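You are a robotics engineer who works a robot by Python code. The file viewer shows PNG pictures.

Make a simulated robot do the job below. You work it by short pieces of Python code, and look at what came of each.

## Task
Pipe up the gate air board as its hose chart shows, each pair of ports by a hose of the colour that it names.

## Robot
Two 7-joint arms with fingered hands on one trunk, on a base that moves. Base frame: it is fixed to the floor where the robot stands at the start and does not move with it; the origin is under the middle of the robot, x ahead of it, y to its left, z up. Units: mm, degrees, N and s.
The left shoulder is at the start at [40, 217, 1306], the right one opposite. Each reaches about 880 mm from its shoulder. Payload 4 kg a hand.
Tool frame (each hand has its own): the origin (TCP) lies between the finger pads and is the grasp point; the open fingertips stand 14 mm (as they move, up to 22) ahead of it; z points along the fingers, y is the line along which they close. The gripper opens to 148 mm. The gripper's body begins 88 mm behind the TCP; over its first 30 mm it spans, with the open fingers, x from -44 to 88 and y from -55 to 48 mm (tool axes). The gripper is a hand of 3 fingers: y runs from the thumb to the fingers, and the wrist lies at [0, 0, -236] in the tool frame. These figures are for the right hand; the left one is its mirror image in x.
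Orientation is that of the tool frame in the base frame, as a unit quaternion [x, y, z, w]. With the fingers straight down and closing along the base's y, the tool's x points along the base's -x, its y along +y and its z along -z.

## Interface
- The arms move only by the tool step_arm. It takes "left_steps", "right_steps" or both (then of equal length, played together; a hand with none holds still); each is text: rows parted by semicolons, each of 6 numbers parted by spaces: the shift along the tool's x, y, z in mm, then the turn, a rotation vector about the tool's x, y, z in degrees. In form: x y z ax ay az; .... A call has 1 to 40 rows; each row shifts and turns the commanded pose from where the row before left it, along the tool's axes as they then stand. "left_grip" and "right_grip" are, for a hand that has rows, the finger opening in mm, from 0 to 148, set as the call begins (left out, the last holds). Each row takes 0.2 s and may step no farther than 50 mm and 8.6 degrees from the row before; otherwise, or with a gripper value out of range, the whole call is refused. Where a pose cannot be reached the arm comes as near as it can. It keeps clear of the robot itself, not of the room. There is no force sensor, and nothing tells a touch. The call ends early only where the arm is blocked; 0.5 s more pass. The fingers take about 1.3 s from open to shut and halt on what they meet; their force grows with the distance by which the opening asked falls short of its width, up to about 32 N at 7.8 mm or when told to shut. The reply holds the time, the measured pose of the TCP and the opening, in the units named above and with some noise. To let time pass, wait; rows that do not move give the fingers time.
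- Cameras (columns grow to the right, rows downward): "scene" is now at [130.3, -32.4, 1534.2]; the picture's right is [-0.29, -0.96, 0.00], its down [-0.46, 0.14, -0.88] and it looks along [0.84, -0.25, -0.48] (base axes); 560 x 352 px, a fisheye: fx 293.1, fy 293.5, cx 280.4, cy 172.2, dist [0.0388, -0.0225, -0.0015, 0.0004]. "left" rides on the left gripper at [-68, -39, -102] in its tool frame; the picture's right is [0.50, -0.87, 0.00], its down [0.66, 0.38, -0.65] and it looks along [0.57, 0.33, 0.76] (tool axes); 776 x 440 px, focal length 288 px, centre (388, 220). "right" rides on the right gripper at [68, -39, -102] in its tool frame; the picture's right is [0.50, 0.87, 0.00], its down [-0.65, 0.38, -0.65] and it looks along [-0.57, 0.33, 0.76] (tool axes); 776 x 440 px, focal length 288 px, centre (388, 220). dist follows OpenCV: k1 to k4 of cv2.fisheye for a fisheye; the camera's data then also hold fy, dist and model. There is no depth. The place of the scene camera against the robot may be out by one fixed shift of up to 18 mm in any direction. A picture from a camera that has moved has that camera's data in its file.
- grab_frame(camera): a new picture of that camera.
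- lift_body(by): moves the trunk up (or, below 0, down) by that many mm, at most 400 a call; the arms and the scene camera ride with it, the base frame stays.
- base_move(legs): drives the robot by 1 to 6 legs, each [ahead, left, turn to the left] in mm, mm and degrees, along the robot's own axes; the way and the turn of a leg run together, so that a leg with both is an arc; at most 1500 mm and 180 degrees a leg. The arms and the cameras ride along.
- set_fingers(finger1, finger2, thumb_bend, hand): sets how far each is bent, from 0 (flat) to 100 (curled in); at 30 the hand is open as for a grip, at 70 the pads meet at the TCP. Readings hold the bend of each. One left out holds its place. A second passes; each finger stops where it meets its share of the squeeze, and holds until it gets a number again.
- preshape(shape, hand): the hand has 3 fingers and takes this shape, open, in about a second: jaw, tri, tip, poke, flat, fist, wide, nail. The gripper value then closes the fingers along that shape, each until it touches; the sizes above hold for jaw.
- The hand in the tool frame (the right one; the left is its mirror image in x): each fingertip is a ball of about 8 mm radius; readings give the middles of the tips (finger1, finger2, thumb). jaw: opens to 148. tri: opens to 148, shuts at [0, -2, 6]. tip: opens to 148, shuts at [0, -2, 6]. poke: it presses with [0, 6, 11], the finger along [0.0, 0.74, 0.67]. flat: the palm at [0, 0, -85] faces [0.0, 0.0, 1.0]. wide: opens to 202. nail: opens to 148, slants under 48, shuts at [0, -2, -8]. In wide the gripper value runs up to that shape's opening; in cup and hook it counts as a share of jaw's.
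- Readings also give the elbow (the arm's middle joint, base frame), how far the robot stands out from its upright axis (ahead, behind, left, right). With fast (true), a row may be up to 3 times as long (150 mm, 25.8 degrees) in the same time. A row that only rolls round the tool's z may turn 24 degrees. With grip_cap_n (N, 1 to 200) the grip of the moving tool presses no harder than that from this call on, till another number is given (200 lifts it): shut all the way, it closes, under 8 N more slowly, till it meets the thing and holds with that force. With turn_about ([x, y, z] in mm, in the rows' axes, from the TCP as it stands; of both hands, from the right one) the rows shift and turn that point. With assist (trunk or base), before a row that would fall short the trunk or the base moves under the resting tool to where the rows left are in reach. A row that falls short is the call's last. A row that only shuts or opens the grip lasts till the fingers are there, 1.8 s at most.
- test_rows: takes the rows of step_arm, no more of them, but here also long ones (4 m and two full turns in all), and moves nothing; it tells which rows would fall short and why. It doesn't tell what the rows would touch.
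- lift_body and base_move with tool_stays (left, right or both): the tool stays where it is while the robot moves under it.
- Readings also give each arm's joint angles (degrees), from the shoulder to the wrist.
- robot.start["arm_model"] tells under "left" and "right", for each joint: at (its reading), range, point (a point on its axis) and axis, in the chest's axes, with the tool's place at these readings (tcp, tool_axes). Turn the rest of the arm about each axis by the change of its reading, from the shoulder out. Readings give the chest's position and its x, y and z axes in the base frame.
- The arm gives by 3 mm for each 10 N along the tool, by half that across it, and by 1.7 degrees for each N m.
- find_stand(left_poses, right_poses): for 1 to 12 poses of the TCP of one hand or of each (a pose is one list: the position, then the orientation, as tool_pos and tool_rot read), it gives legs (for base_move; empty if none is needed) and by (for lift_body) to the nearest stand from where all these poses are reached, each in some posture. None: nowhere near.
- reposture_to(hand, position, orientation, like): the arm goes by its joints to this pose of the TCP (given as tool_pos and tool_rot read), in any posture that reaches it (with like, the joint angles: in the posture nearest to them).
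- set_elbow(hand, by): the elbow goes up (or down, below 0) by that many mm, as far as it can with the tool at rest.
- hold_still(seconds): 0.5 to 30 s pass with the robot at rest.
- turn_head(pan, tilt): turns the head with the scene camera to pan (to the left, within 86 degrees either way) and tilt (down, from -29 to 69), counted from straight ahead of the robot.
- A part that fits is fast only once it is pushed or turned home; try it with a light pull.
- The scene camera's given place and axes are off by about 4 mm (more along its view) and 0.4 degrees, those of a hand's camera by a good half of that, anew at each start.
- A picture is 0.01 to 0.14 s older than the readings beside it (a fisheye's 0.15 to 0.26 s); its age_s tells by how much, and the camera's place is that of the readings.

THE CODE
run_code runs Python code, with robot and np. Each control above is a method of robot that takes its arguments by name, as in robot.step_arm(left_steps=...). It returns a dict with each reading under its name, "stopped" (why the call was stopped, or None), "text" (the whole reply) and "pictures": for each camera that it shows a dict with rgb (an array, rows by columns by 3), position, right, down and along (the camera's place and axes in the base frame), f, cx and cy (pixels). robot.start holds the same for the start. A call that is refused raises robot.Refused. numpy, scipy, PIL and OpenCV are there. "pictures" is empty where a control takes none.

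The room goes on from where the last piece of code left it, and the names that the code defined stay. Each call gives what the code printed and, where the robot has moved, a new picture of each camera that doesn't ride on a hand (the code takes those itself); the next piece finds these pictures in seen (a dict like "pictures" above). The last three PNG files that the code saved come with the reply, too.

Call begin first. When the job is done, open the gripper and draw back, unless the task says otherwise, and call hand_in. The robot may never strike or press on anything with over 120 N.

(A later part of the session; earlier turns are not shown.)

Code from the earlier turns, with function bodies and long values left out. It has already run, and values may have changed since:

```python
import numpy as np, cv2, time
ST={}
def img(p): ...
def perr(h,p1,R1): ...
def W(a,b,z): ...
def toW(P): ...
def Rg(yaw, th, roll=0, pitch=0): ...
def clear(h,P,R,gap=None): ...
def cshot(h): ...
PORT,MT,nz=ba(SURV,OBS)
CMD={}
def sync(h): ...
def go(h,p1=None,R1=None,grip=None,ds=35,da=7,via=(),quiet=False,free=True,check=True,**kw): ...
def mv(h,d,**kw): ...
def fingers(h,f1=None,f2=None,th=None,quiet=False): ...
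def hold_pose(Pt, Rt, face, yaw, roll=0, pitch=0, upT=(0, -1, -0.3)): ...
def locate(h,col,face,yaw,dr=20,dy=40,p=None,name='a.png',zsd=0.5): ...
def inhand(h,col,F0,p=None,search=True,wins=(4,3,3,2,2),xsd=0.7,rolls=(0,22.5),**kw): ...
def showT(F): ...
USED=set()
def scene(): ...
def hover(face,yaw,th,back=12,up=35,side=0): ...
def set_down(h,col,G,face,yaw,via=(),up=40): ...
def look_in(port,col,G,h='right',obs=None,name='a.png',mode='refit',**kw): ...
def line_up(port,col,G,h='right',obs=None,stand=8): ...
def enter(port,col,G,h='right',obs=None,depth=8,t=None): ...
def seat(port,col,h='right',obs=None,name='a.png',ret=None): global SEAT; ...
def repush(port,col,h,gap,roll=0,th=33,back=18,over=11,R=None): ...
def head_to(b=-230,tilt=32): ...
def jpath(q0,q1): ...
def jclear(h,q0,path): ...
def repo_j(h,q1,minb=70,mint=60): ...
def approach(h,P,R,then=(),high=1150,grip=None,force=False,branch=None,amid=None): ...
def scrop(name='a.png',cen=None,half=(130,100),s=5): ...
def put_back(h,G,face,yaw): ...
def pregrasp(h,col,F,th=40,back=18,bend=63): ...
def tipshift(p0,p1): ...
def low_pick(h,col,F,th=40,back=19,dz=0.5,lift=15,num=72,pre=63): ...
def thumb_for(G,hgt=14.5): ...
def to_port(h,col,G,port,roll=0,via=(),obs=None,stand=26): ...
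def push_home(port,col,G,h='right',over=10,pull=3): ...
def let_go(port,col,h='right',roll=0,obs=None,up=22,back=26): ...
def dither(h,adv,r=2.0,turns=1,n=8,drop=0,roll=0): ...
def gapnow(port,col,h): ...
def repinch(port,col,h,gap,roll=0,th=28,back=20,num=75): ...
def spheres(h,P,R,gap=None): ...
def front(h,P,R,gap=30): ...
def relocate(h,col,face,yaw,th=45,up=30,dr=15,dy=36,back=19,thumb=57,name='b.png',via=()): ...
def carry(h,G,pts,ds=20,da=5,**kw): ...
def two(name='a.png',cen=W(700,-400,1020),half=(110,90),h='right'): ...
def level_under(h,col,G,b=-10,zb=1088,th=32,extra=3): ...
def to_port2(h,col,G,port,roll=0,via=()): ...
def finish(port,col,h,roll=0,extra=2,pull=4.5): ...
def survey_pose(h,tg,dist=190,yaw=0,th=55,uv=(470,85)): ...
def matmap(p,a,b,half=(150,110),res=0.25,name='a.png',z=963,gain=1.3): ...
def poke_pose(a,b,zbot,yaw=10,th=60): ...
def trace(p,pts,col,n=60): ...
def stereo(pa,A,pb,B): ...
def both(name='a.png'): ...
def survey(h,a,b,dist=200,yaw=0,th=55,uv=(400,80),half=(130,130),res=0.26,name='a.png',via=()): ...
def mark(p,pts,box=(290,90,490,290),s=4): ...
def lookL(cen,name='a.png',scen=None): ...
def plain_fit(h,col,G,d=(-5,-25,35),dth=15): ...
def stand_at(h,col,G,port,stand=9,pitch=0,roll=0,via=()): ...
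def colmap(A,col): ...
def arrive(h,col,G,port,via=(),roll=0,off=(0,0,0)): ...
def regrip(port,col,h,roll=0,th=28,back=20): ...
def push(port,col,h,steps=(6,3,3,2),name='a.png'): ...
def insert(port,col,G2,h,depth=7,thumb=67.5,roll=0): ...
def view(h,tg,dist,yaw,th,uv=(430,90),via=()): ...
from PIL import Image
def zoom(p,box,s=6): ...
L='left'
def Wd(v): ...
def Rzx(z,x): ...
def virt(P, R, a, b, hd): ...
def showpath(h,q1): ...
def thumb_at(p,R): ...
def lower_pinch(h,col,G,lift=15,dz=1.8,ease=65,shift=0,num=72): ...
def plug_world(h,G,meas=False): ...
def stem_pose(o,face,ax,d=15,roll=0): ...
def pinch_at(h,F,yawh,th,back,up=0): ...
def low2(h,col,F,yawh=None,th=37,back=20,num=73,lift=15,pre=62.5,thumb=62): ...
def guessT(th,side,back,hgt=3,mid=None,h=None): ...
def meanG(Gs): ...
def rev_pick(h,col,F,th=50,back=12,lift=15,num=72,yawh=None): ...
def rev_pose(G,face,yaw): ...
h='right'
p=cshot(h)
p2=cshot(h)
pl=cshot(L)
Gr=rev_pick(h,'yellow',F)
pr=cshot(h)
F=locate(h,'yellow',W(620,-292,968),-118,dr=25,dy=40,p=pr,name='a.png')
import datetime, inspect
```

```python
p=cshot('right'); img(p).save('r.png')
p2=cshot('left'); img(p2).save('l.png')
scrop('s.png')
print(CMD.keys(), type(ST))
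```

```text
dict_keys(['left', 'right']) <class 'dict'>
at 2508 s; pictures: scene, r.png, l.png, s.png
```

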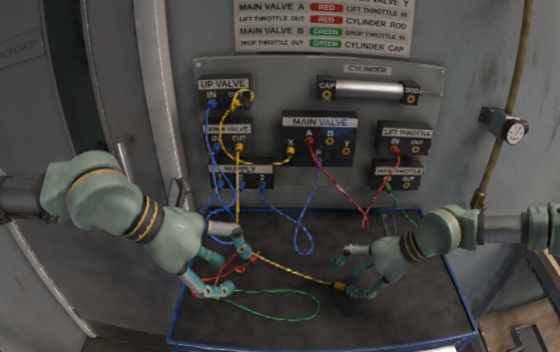

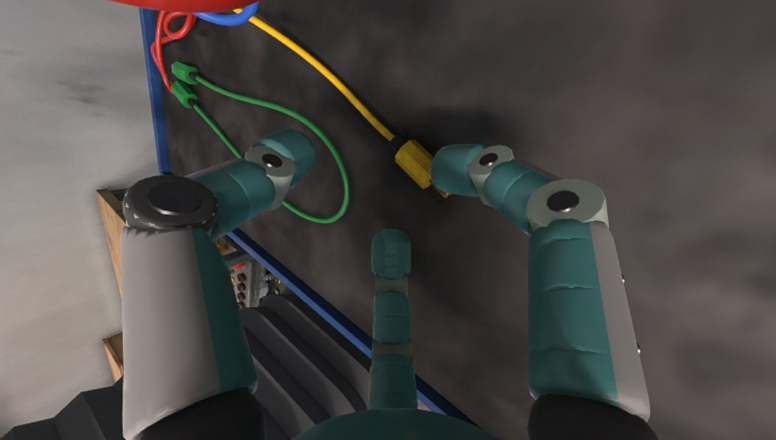

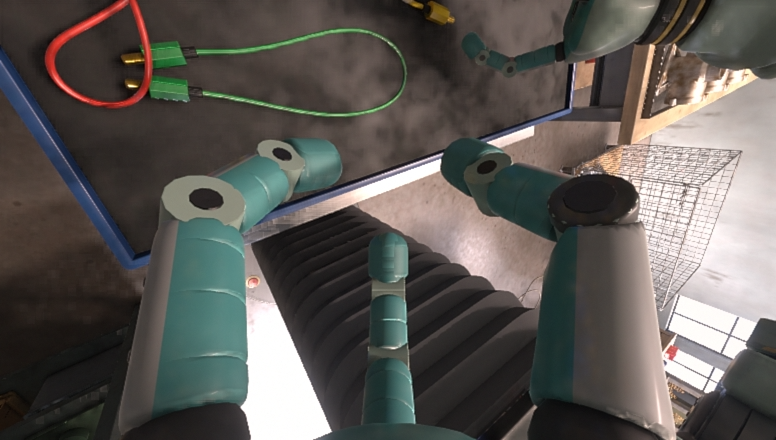

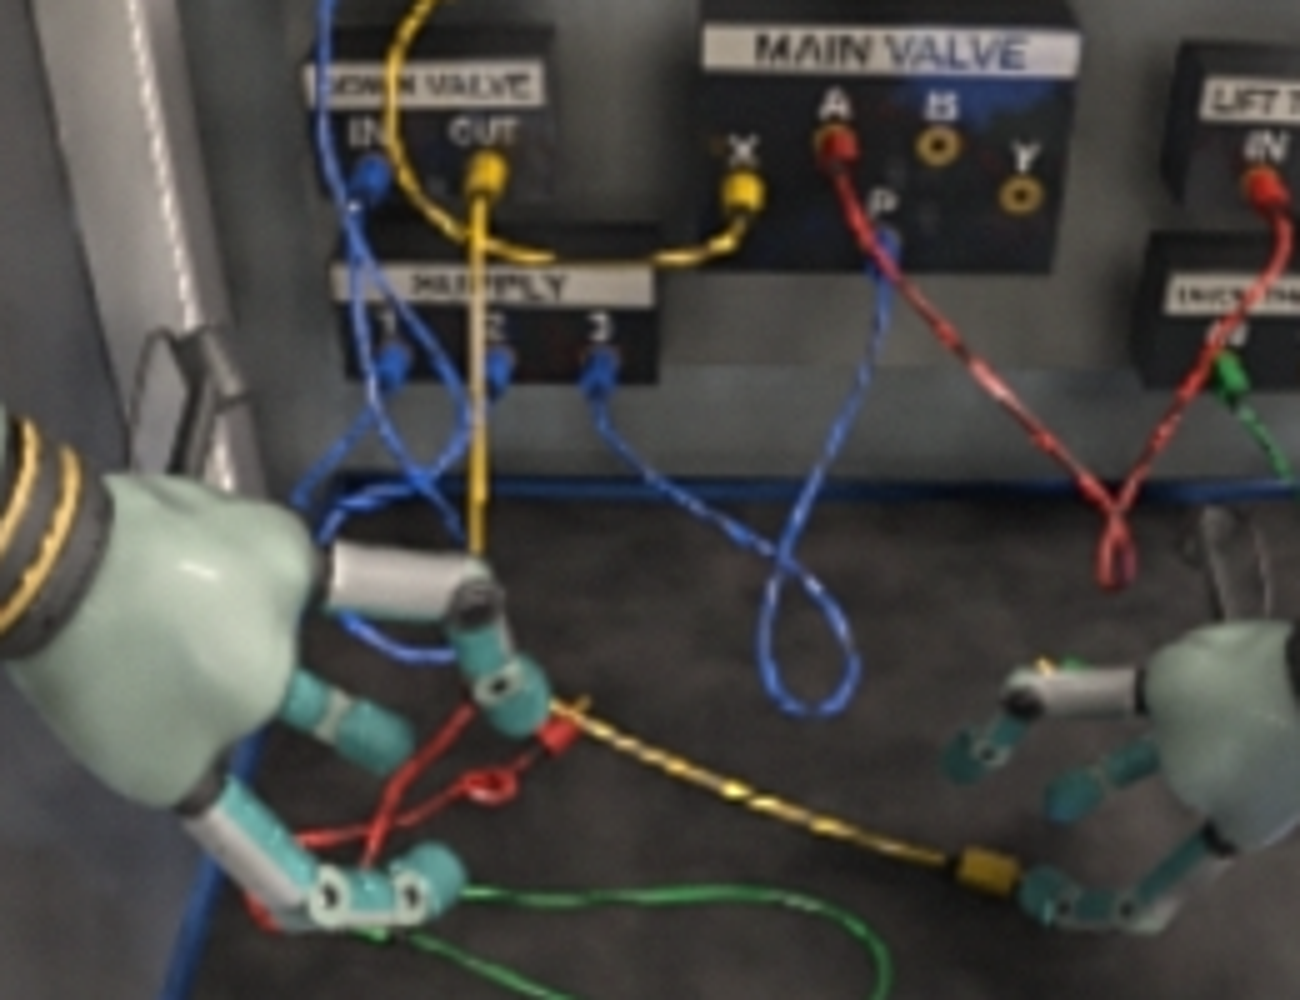

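```python
import datetime
print(toW(CMD['right'][0]), toW(CMD['left'][0]))
go('right',W(585,-330,1020),Rg(72,50),ds=12,da=4)
p=cshot('right'); img(p).save('r.png')
go('right',W(560,-420,1050),Rg(70,48),ds=20,da=4)
go('right',W(560,-560,1170),Rg(60,42),ds=25,da=4)
p2=cshot('left'); img(p2).save('l.png')
scrop('s.png')
```

```text
[ 620.7 -295.6 1017.3] [ 520.1  -60.1 1169.7]
right at [ 584.7 -329.5 1019.8] err [-0.3  0.5 -0.2] [ 0.2  0.  -0.3] q [  98.   55. -122.  110.  -79.   33.  -42.] elb [ 361. -662. 1321.]
right at [ 559.  -418.7 1050.3] err [-1.   1.3  0.3] [0.1 0.1 0.1] q [ 100.   71. -118.  111.  -73.   45.  -61.] elb [ 284. -712. 1317.]
right at [ 559.8 -561.8 1169.9] err [-0.2 -1.8 -0.1] [-0.2  0.2 -0. ] q [ 110.   86. -107.   98.  -70.   73.  -77.] elb [ 190. -742. 1319.]
at 2515 s; pictures: scene, r.png, l.png, s.png
```

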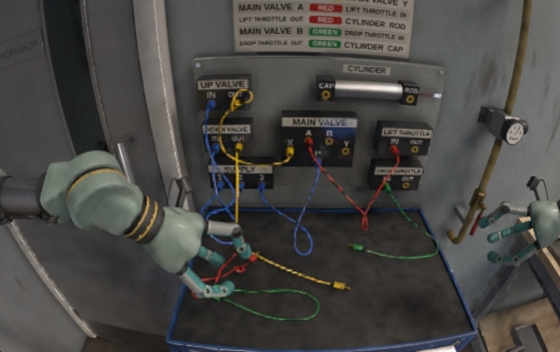

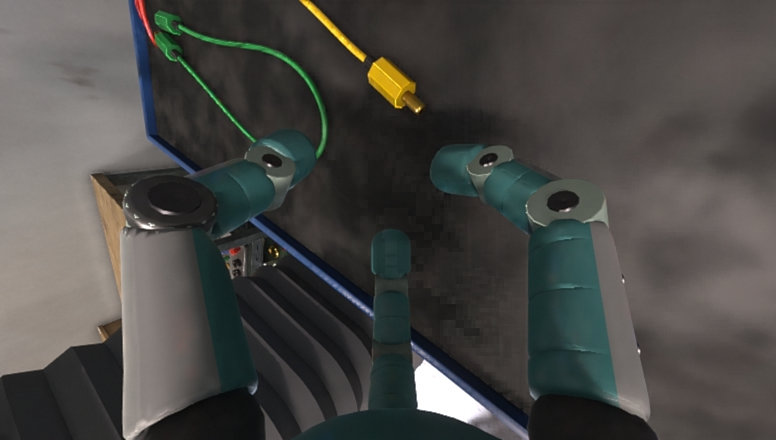

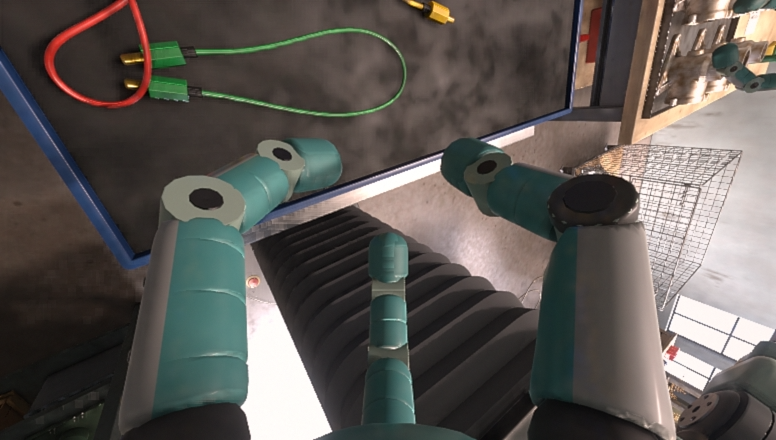

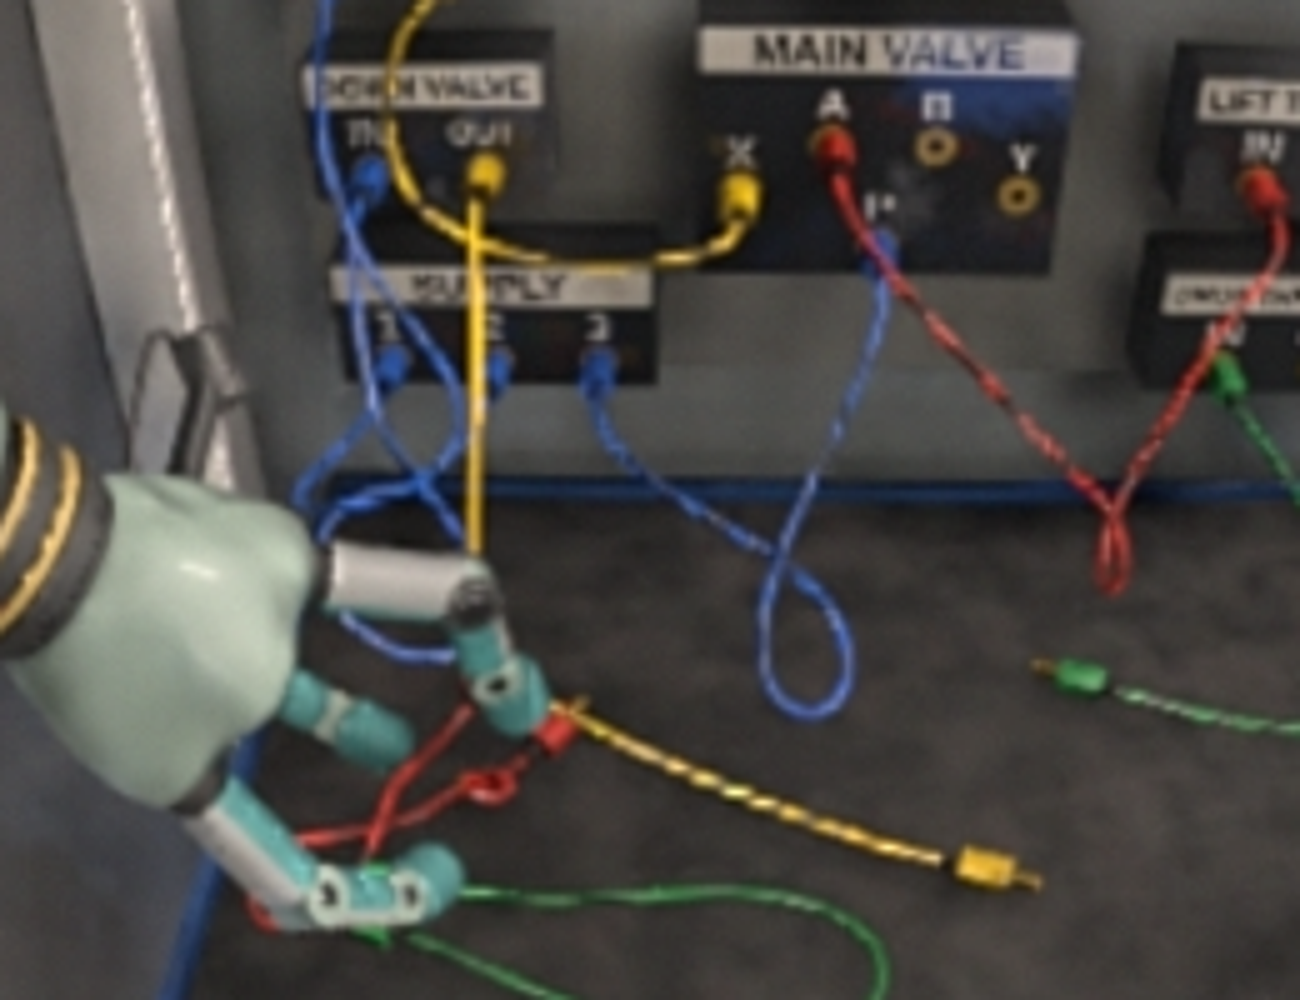

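```python
F=locate('right','yellow',W(620,-292,968),-115,dr=20,dy=30,p=p,name='a.png')
print(toW(F['P']),F['yaw'])
```

```text
score 1.54 face [ 623.3 -287.9  967.9] yaw -108.7 pitch 0.3 n 84 27 med 0.13 inl 0.86 sd [0.1 0.1 0.2 1.2 0.4 0.2]
[ 623.3 -287.9  967.9] -108.67155747182991
at 2515 s; pictures: a.png
```

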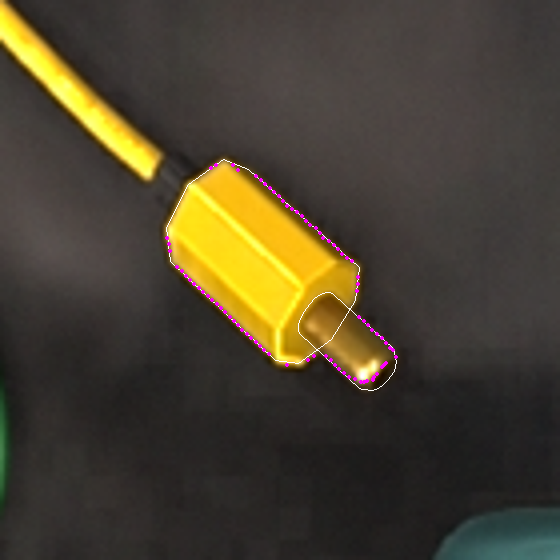

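```python
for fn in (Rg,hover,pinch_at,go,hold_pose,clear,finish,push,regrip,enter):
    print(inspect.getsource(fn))
def campos(h,P,R): return toW(P+R@np.array([68 if h=='right' else -68,-39,-102]))
for yh in (-109,-117):
    P,R=pinch_at(L,F,yh,37,19,0); print(yh,toW(P),campos(L,P,R),toW(P+R@np.array([0,0,-236])))
    P,R=hover(F['P'],yh,45,19,30,side=-8); print(yh,toW(P),campos(L,P,R))
```

```text
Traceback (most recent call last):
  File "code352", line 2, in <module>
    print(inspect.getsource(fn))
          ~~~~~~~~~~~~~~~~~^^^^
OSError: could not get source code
at 2515 s; pictures: none, as the robot has not moved
```

```python
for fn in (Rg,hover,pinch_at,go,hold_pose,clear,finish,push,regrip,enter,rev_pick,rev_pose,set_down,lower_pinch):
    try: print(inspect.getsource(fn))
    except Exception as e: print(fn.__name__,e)
def campos(h,P,R): return toW(P+R@np.array([68 if h=='right' else -68,-39,-102]))
for yh in (-109,-117):
    P,R=pinch_at(L,F,yh,37,19,0); print(yh,toW(P),campos(L,P,R),toW(P+R@np.array([0,0,-236])))
    P,R=hover(F['P'],yh,45,19,30,side=-8); print(yh,toW(P),campos(L,P,R))
```

```text
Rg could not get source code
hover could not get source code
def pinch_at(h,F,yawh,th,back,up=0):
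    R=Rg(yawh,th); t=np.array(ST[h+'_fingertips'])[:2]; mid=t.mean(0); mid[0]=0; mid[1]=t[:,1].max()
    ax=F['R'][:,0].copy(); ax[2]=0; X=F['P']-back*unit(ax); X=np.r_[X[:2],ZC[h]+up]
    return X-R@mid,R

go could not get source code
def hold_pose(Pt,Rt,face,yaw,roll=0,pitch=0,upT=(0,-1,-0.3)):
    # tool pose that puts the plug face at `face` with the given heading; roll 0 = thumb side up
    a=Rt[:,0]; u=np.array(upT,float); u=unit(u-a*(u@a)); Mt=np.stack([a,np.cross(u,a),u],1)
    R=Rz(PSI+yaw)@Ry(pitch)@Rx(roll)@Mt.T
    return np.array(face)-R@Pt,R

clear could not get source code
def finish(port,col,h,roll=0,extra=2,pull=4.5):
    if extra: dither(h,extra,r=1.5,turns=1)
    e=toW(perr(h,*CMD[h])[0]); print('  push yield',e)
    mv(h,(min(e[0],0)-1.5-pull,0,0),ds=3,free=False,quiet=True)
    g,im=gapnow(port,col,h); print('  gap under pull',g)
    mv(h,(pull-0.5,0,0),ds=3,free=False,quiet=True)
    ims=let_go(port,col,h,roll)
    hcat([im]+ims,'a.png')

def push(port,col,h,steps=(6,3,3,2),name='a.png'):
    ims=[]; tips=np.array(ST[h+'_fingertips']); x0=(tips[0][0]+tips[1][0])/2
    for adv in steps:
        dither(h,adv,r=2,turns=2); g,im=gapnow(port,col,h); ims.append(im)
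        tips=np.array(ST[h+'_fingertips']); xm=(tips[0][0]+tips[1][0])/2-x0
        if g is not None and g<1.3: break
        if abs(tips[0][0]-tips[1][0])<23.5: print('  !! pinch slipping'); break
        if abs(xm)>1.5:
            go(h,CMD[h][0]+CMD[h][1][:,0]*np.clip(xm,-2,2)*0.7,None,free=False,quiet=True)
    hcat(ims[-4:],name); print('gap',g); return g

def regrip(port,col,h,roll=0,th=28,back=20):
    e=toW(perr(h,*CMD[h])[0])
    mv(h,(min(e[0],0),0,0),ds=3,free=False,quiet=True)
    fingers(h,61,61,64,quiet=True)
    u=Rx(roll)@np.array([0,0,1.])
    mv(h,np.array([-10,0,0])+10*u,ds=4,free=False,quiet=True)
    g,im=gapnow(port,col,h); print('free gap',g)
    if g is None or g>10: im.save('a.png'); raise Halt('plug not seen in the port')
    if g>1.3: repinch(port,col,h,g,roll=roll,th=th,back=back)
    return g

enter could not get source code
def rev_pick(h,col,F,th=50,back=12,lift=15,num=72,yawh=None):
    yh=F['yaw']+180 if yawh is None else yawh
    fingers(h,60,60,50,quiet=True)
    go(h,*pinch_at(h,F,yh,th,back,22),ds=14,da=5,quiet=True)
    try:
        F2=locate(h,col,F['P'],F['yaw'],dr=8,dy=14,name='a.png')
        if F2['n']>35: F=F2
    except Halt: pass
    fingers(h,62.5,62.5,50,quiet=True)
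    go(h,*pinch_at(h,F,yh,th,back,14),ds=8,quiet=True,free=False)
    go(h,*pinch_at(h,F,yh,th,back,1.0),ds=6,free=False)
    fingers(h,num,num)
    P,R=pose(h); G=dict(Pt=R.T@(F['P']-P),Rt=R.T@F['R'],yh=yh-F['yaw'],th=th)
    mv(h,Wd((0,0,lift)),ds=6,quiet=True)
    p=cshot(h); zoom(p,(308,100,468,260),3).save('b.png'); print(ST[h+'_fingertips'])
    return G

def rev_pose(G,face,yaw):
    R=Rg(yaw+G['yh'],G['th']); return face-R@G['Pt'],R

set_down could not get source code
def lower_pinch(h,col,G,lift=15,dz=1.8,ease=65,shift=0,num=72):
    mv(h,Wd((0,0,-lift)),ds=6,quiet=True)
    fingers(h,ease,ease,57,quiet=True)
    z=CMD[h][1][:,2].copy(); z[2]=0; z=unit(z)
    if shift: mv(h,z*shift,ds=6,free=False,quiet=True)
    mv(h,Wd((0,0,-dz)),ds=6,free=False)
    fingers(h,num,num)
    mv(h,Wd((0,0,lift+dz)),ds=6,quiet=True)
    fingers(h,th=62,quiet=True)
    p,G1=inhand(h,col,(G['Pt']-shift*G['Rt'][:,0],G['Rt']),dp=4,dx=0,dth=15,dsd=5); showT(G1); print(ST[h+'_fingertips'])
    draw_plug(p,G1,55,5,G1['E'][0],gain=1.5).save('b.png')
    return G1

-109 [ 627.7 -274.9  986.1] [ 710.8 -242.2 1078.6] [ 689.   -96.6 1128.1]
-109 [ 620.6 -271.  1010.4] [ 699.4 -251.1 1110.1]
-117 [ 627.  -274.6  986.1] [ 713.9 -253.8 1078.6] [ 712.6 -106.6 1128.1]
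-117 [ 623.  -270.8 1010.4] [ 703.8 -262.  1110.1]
at 2515 s; pictures: none, as the robot has not moved
```

```python
F=relocate(L,'yellow',F['P'],-104,th=42,up=26,back=19,dr=12,dy=20,name='a.png',via=[(W(545,-230,1070),Rg(-70,50)),(W(565,-275,1030),Rg(-100,45))])
print(toW(F['P']),F['yaw'])
scrop('s.png')
```

```text
left at [ 620.  -269.8 1006.5] err [ 0.7  0.9 -0.1] [ 0.1 -0.   0. ] q [ 76.  14. -93.  69. -73.  61. -83.] elb [ 482.  114. 1222.]
score 1.05 face [ 624.3 -289.4  967.9] yaw -109.1 pitch -0.4 n 63 27 med 0.13 inl 1.00 sd [0.1 0.1 0.2 1.8 0.4 0.2]
[ 624.3 -289.4  967.9] -109.1218348609178
at 2520 s; pictures: scene, a.png, s.png
```

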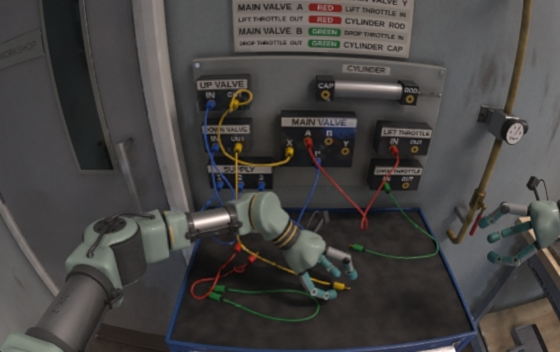

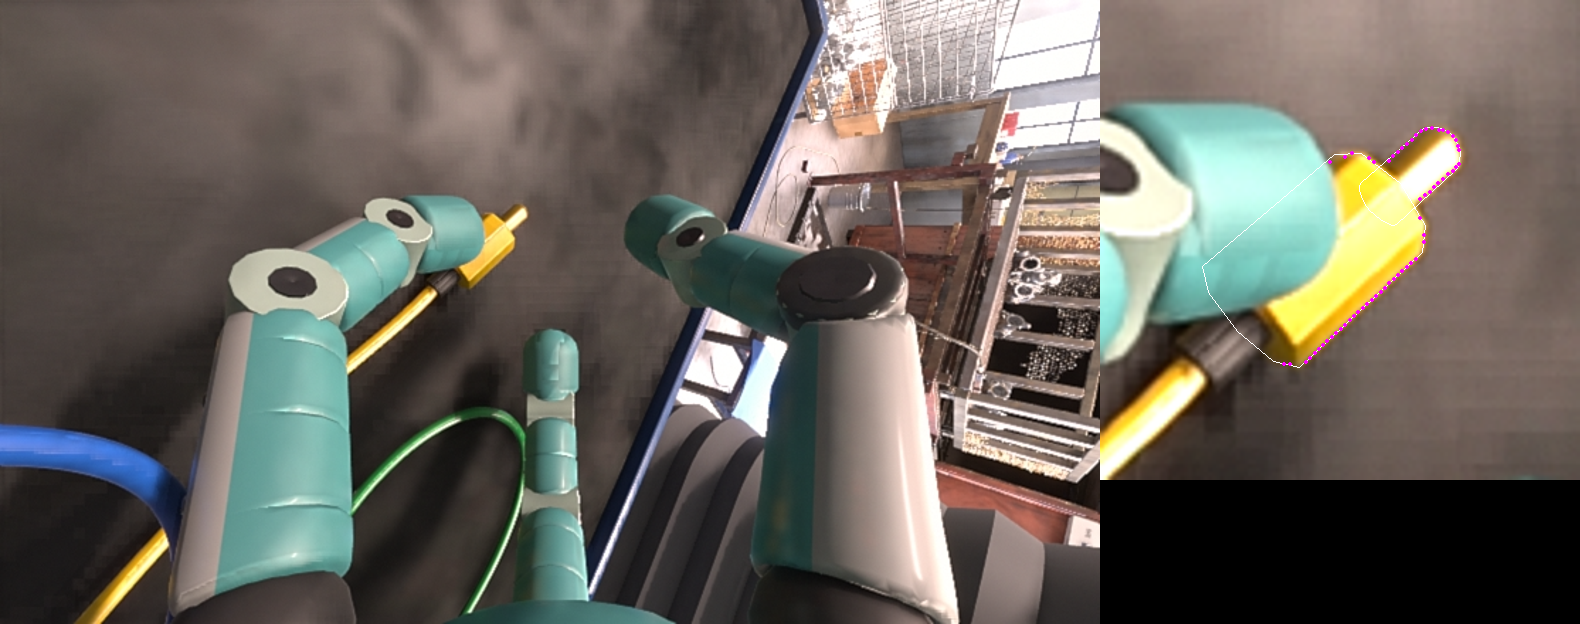

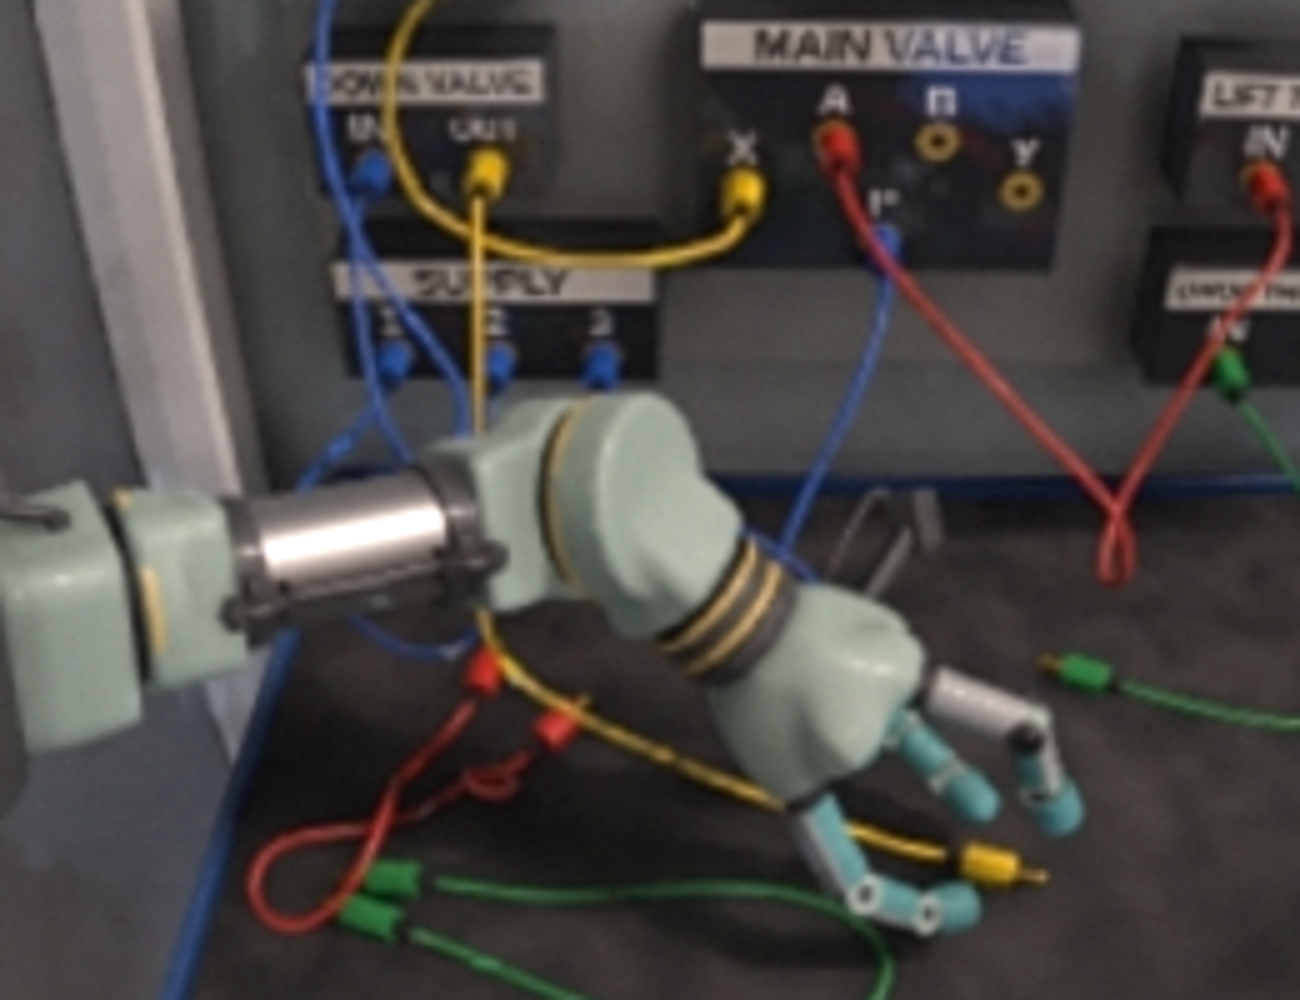

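```python
G=low2(L,'yellow',F,yawh=-106,back=19)
p=cshot(L); img(p).save('l.png')
```

```text
score 1.41 face [ 624.1 -289.4  968. ] yaw -109.2 pitch -0.4 n 72 27 med 0.11 inl 0.90 sd [0.1 0.1 0.2 1.4 0.4 0.2]
score 1.40 face [ 624.8 -289.6  968. ] yaw -109.2 pitch -0.1 n 77 25 med 0.19 inl 1.00 sd [0.1 0.1 0.1 1.1 0.3 0.3]
left at [ 631.7 -272.4  980.9] err [ 1.1  0.6 -0.4] [ 0.2 -0.2  0. ] q [ 71.  10. -90.  58. -69.  66. -98.] elb [ 477.   96. 1194.]
left bend [67.0, 67.0, 56.0] tips [[-13.4, 3.1, 7.3], [12.5, 2.4, 7.6], [-0.5, -34.1, 6.4]]
   in tool: face [-0.2 -6.2 23.3] tip [  0.3 -14.6  34.5] theta 36.7 side 2.3 pinch [-18.1  -0.4   2.3] n 70 24 med 0.28 sd [0.2 0.2 0.3 2.1 0.4 0.3]
[[-13.4, 3.1, 7.3], [12.5, 2.4, 7.6], [-0.5, -23.0, 5.6]]
at 2532 s; pictures: scene, b.png, l.png
```

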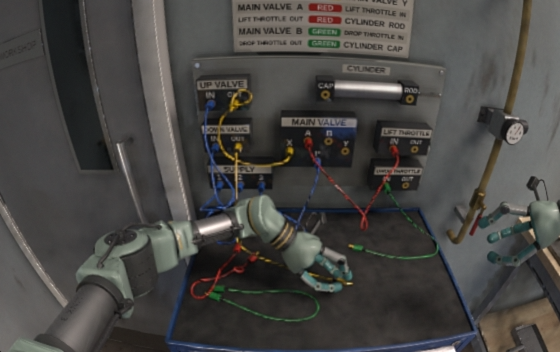

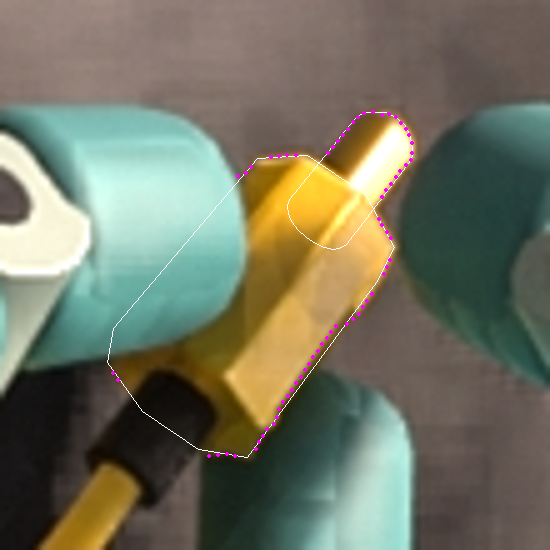

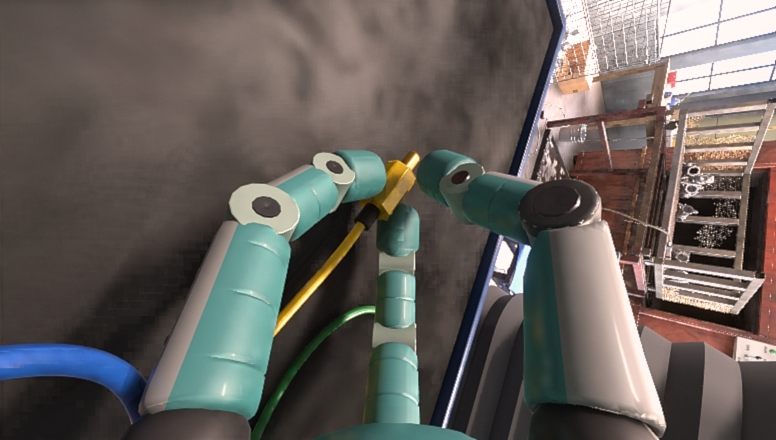

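```python
print(toW(PORT['DOUT']) if np.linalg.norm(toW(PORT['Y'])-np.array([848.5,-294.7,1204.5]))<2 else PORT['DOUT'])
fingers(L,th=63.5,quiet=True)
carry(L,G,[(605,-285,1020,-102),(590,-275,1080,-85),(600,-270,1160,-55),(640,-280,1225,-20),(690,-290,1235,0)])
p,G1=inhand(L,'yellow',(G['Pt'],G['Rt']),dp=4,dx=0,dth=15,dsd=5); showT(G1); print(ST['left_fingertips'])
img(p).save('l.png'); scrop('s.png')
```

```text
[ 848.5  -34.5 1214.8]
left at [ 666.9 -290.1 1243. ] err [-0.8  1.2 -0.9] [-0.1  0.3  0.1] q [ 117.   -9. -106.   91. -146.   99.   76.] elb [ 453.  -26. 1462.]
   in tool: face [ 0.3 -6.3 24. ] tip [  0.6 -15.4  34.6] theta 40.9 side 1.1 pinch [-19.4  -0.9   4.5] n 61 19 med 0.28 sd [0.3 0.2 0.3 5.3 0.3 0.8]
[[-13.4, 3.1, 7.3], [13.5, 2.7, 5.4], [0.2, -20.8, 5.9]]
at 2539 s; pictures: scene, l.png, s.png
```

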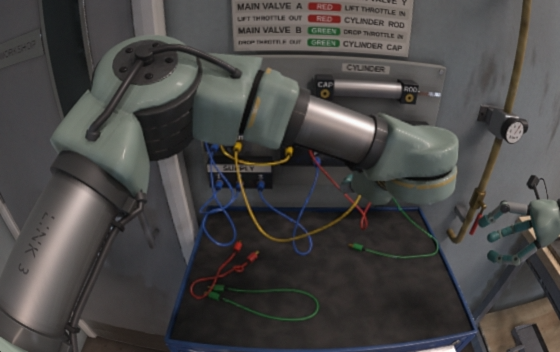

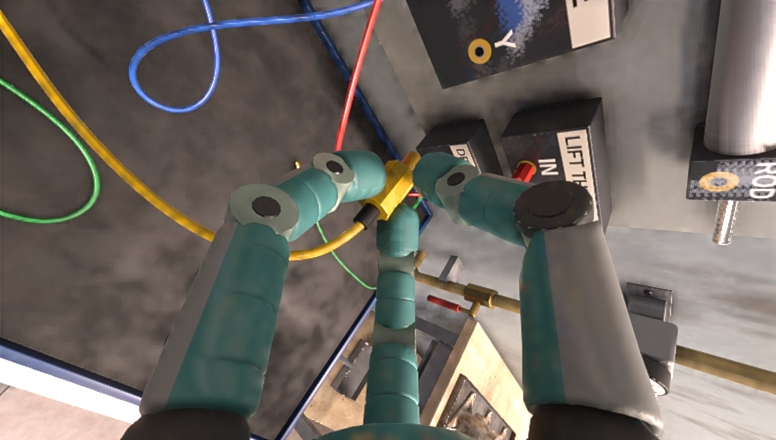

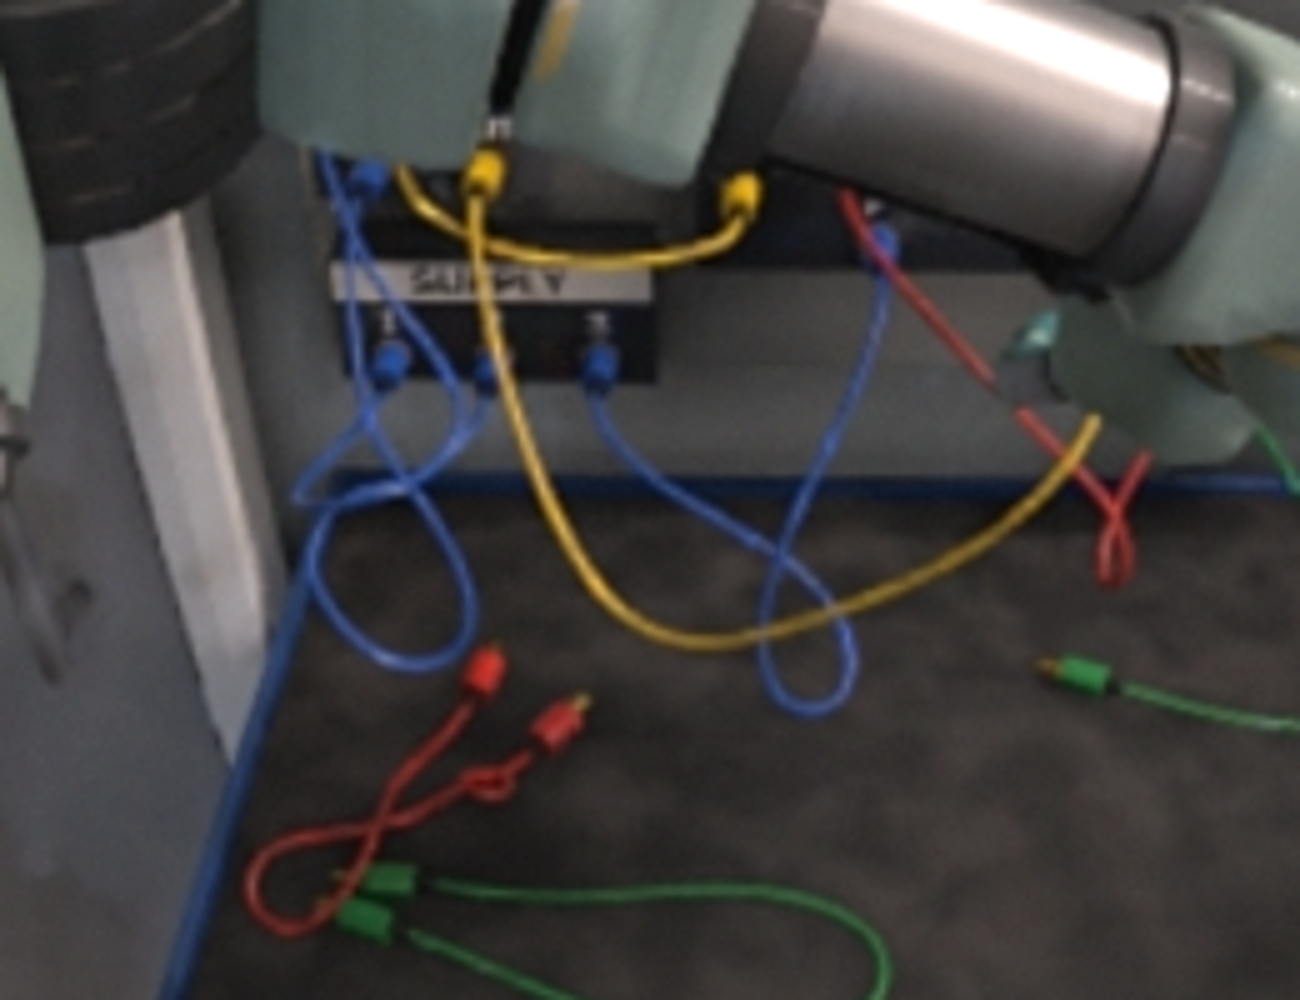

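```python
G2=arrive(L,'yellow',G1,'Y',via=[(760,-294,1222,0)])
scrop('s.png')
```

```text
left at [ 786.7 -293.4 1215.8] err [0.4 1.5 0.3] [-0.1  0.1  0.2] q [ 106.  -12. -105.   59. -140.   82.   58.] elb [ 475.  -47. 1395.]
   in tool: face [ 0.6 -6.2 24.2] tip [  0.9 -15.2  34.9] theta 40.2 side 1.3 pinch [-19.5  -0.4   4.6] n 57 18 med 0.23 sd [0.3 0.2 0.3 3.6 0.7 0.4]
[[-13.4, 3.1, 7.3], [13.5, 2.7, 5.4], [0.2, -20.8, 5.9]]
left at [ 802.2 -294.8 1214.6] err [-0.9 -0.2 -0.8] [-0.1 -0.2 -0.1] q [ 105.  -14. -105.   54. -140.   80.   55.] elb [ 468.  -59. 1387.]
   rings [('B', 9.75, 60), ('Y', 9.83, 42)] cam fix [ 0.3 -0.5  0.1]
   tip-port [-8.9 -0.2 -0.3] yaw 0.1 pitch 0.2
at 2543 s; pictures: scene, a.png, s.png
```

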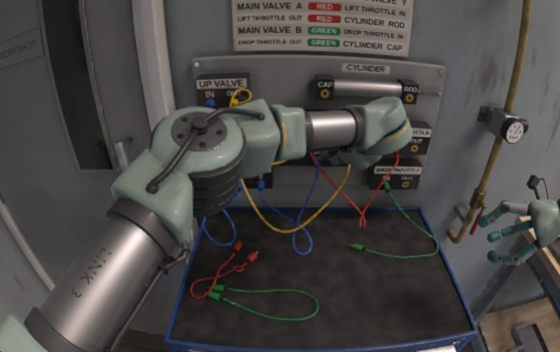

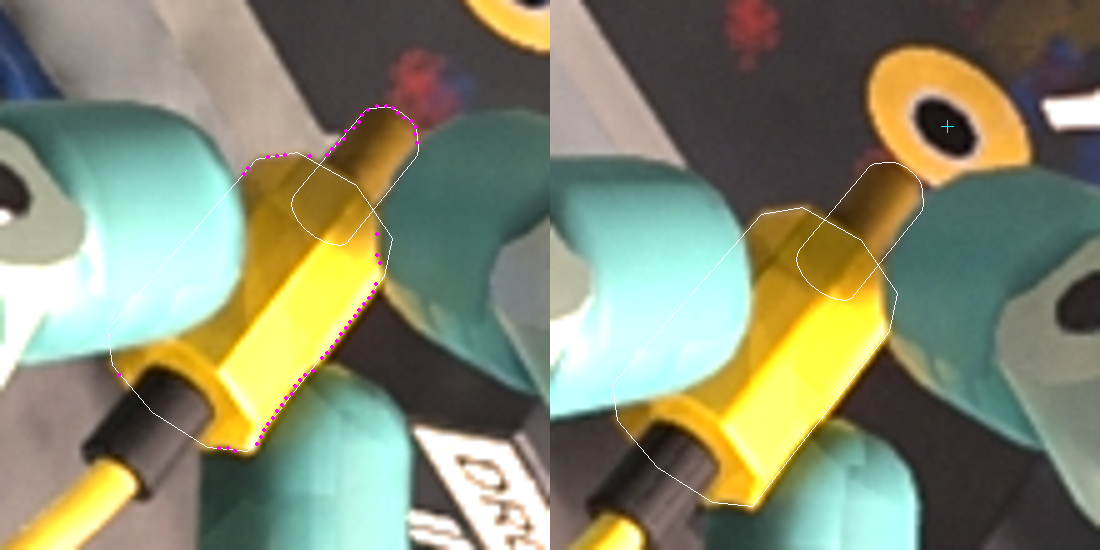

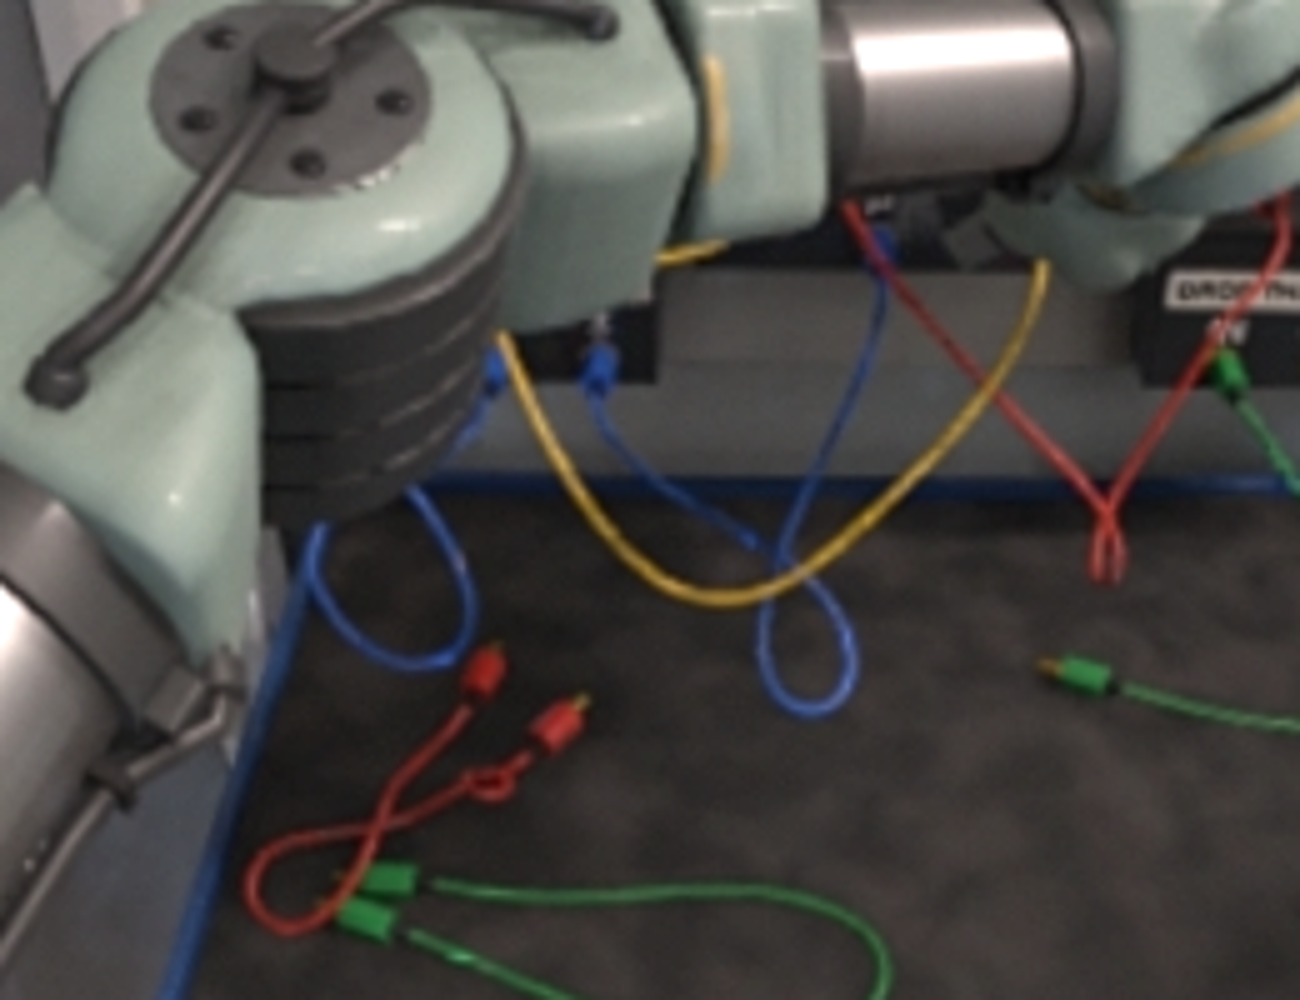

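```python
g=insert('Y','yellow',G2,L); print(g,USED)
```

```text
left at [ 818.1 -294.5 1216.3] err [-0.7 -0.   0.8] [-0.2 -0.2  0. ] q [ 103.  -16. -104.   47. -138.   78.   51.] elb [ 471.  -70. 1378.]
   rings [('B', 9.73, 60)] cam fix [ 0.1 -0.9  0.5]
   tip-port [ 6.1 -0.2  0.6] yaw 0.1 pitch 0.1
left bend [67.0, 67.0, 67.0] tips [[-13.4, 3.1, 7.3], [12.6, 3.1, 5.7], [-0.1, -14.0, 6.0]]
  seat Y left [-5.8 -0.2  0.1] coarse 2.0 n 24 med 0.23 ['B']
     yield [-0.7  0.2  0.8] [[-12.9, 4.3, 6.6], [13.1, 4.1, 6.9], [-0.1, -14.0, 6.0]]
  seat Y left [-4.5 -0.2  0.1] coarse 1.0 n 29 med 0.26 ['B']
     yield [-2.9 -0.3  1.3] [[-13.2, 5.1, 6.8], [12.7, 5.2, 7.3], [-0.1, -14.0, 6.0]]
  seat Y left [-2.  -0.1  0.1] coarse 0.0 n 24 med 0.25 ['B']
     yield [-2.4 -0.7  1.4] [[-13.2, 5.1, 6.8], [12.7, 5.2, 7.3], [0.3, -13.4, 4.8]]
gap 1.9986137251129081
  seat Y left [-1.3  0.2 -0.1] coarse 0.0 n 46 med 0.05 ['B']
     yield [-0.2  1.3 -0.2] [[-21.0, 11.3, 5.9], [20.7, 13.0, 6.5], [-0.3, -20.1, 8.5]]
free gap 1.3153855696156889
left bend [68.0, 66.0, 66.0] tips [[-11.3, 4.0, 5.4], [14.8, 5.4, 5.4], [-0.2, -15.5, 5.9]]
     yield [-1.9 -0.7  0.4] [[-13.0, 5.9, 5.2], [14.1, 7.0, 5.6], [0.2, -10.9, 5.7]]
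  seat Y left [ 0.2 -0.2  0.2] coarse 1.0 n 12 med 0.10 ['B']
     yield [-3.6 -1.2 -0.5] [[-13.0, 5.9, 5.2], [14.0, 8.1, 5.4], [-0.1, -11.0, 5.2]]
gap -0.15976176269878345
  push yield [-5.2 -0.6  0.6]
  seat Y left [ 0.5 -0.1  0. ] coarse 0.0 n 12 med 0.07 ['B']
     yield [ 3.9 -0.2 -2.1] [[-12.7, 4.8, 5.0], [13.3, 6.1, 5.8], [-0.3, -11.3, 6.3]]
  gap under pull -0.5001898918669272
  seat Y left [-0.2  0.1 -0. ] coarse 0.0 n 36 med 0.06 ['B', 'ROD']
-0.15976176269878345 {'RIN', 'S3', 'UIN', 'A', 'P', 'DOUT', 'S2', 'DIN', 'X', 'S1', 'Y', 'UOUT', 'LIN'}
at 2587 s; pictures: scene, b.png, c.png, a.png
```

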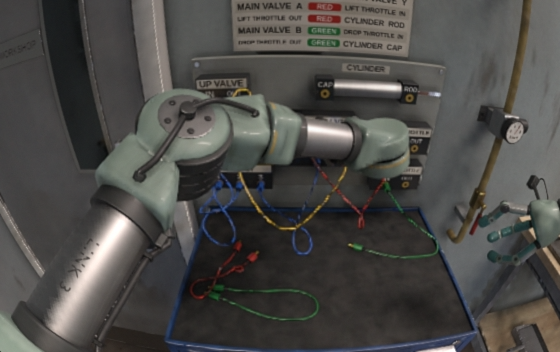

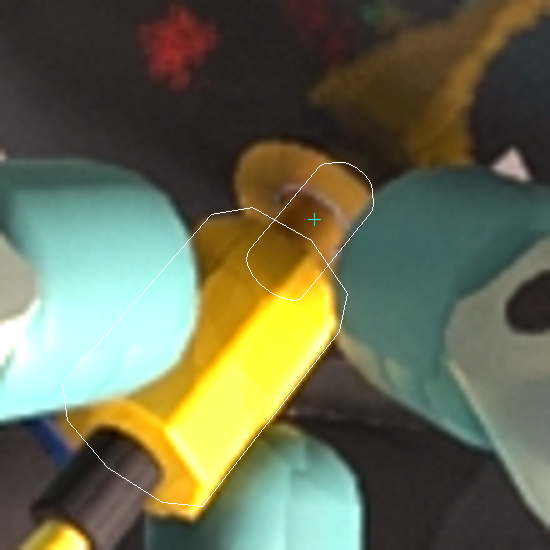

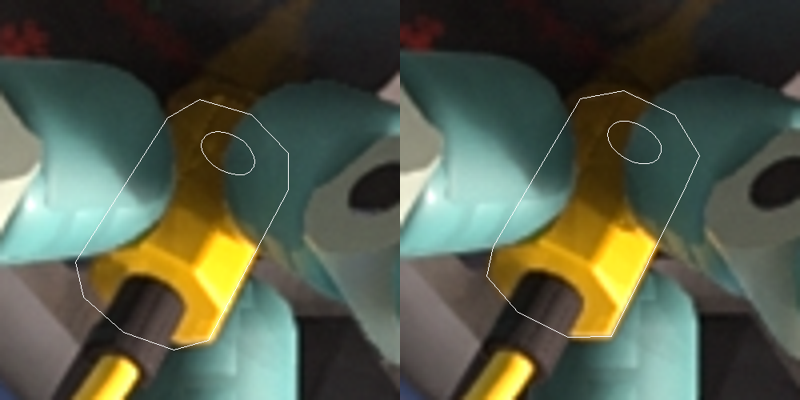

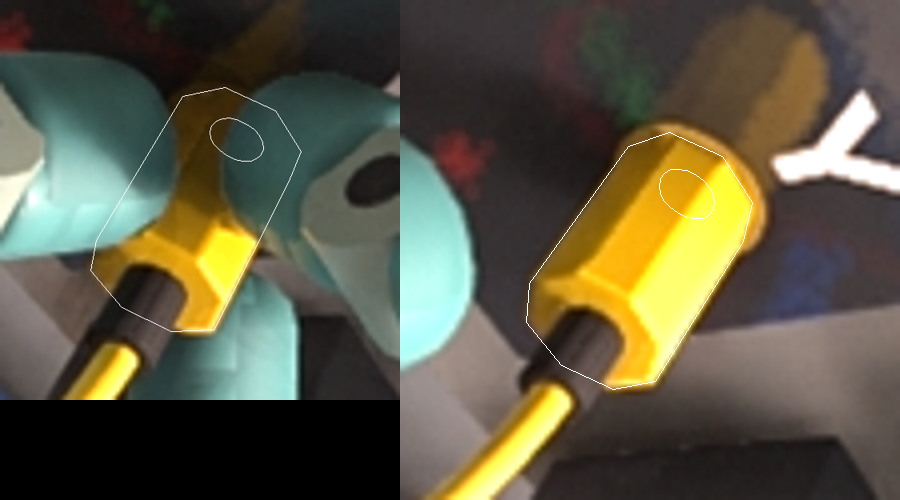

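```python
print(toW(CMD[L][0]))
P0=CMD[L][0].copy(); R0=CMD[L][1].copy()
go(L,P0+W(-70,0,35),R0,ds=12)
go(L,W(620,-230,1270),Rg(-20,45),ds=25)
go(L,W(560,230,1250),Rg(-25,45),via=[(W(570,0,1270),Rg(-35,45))],ds=35)
ps=scene(); scrop('s.png')
matmap(ps,700,-330,half=(260,240),res=0.5,name='a.png')
```

```text
[ 801.8 -294.5 1234.2]
left at [ 731.5 -292.9 1270.3] err [-0.2  1.5  1.1] [-0.  0.  0.] q [ 117.   -9. -111.   83. -150.   88.   78.] elb [ 451.  -32. 1459.]
left at [ 619.9 -228.3 1269.1] err [-0.1  1.7 -0.9] [ 0.2 -0.3  0.1] q [ 122.   12. -101.  112. -132.   81.   65.] elb [ 446.  102. 1493.]
left at [ 560.8  230.  1250.2] err [0.8 0.  0.2] [-0.3  0.   0.1] q [ 125.   88. -104.  119. -105.   75.  -12.] elb [ 169.  421. 1328.]
at 2596 s; pictures: scene, s.png, a.png
```

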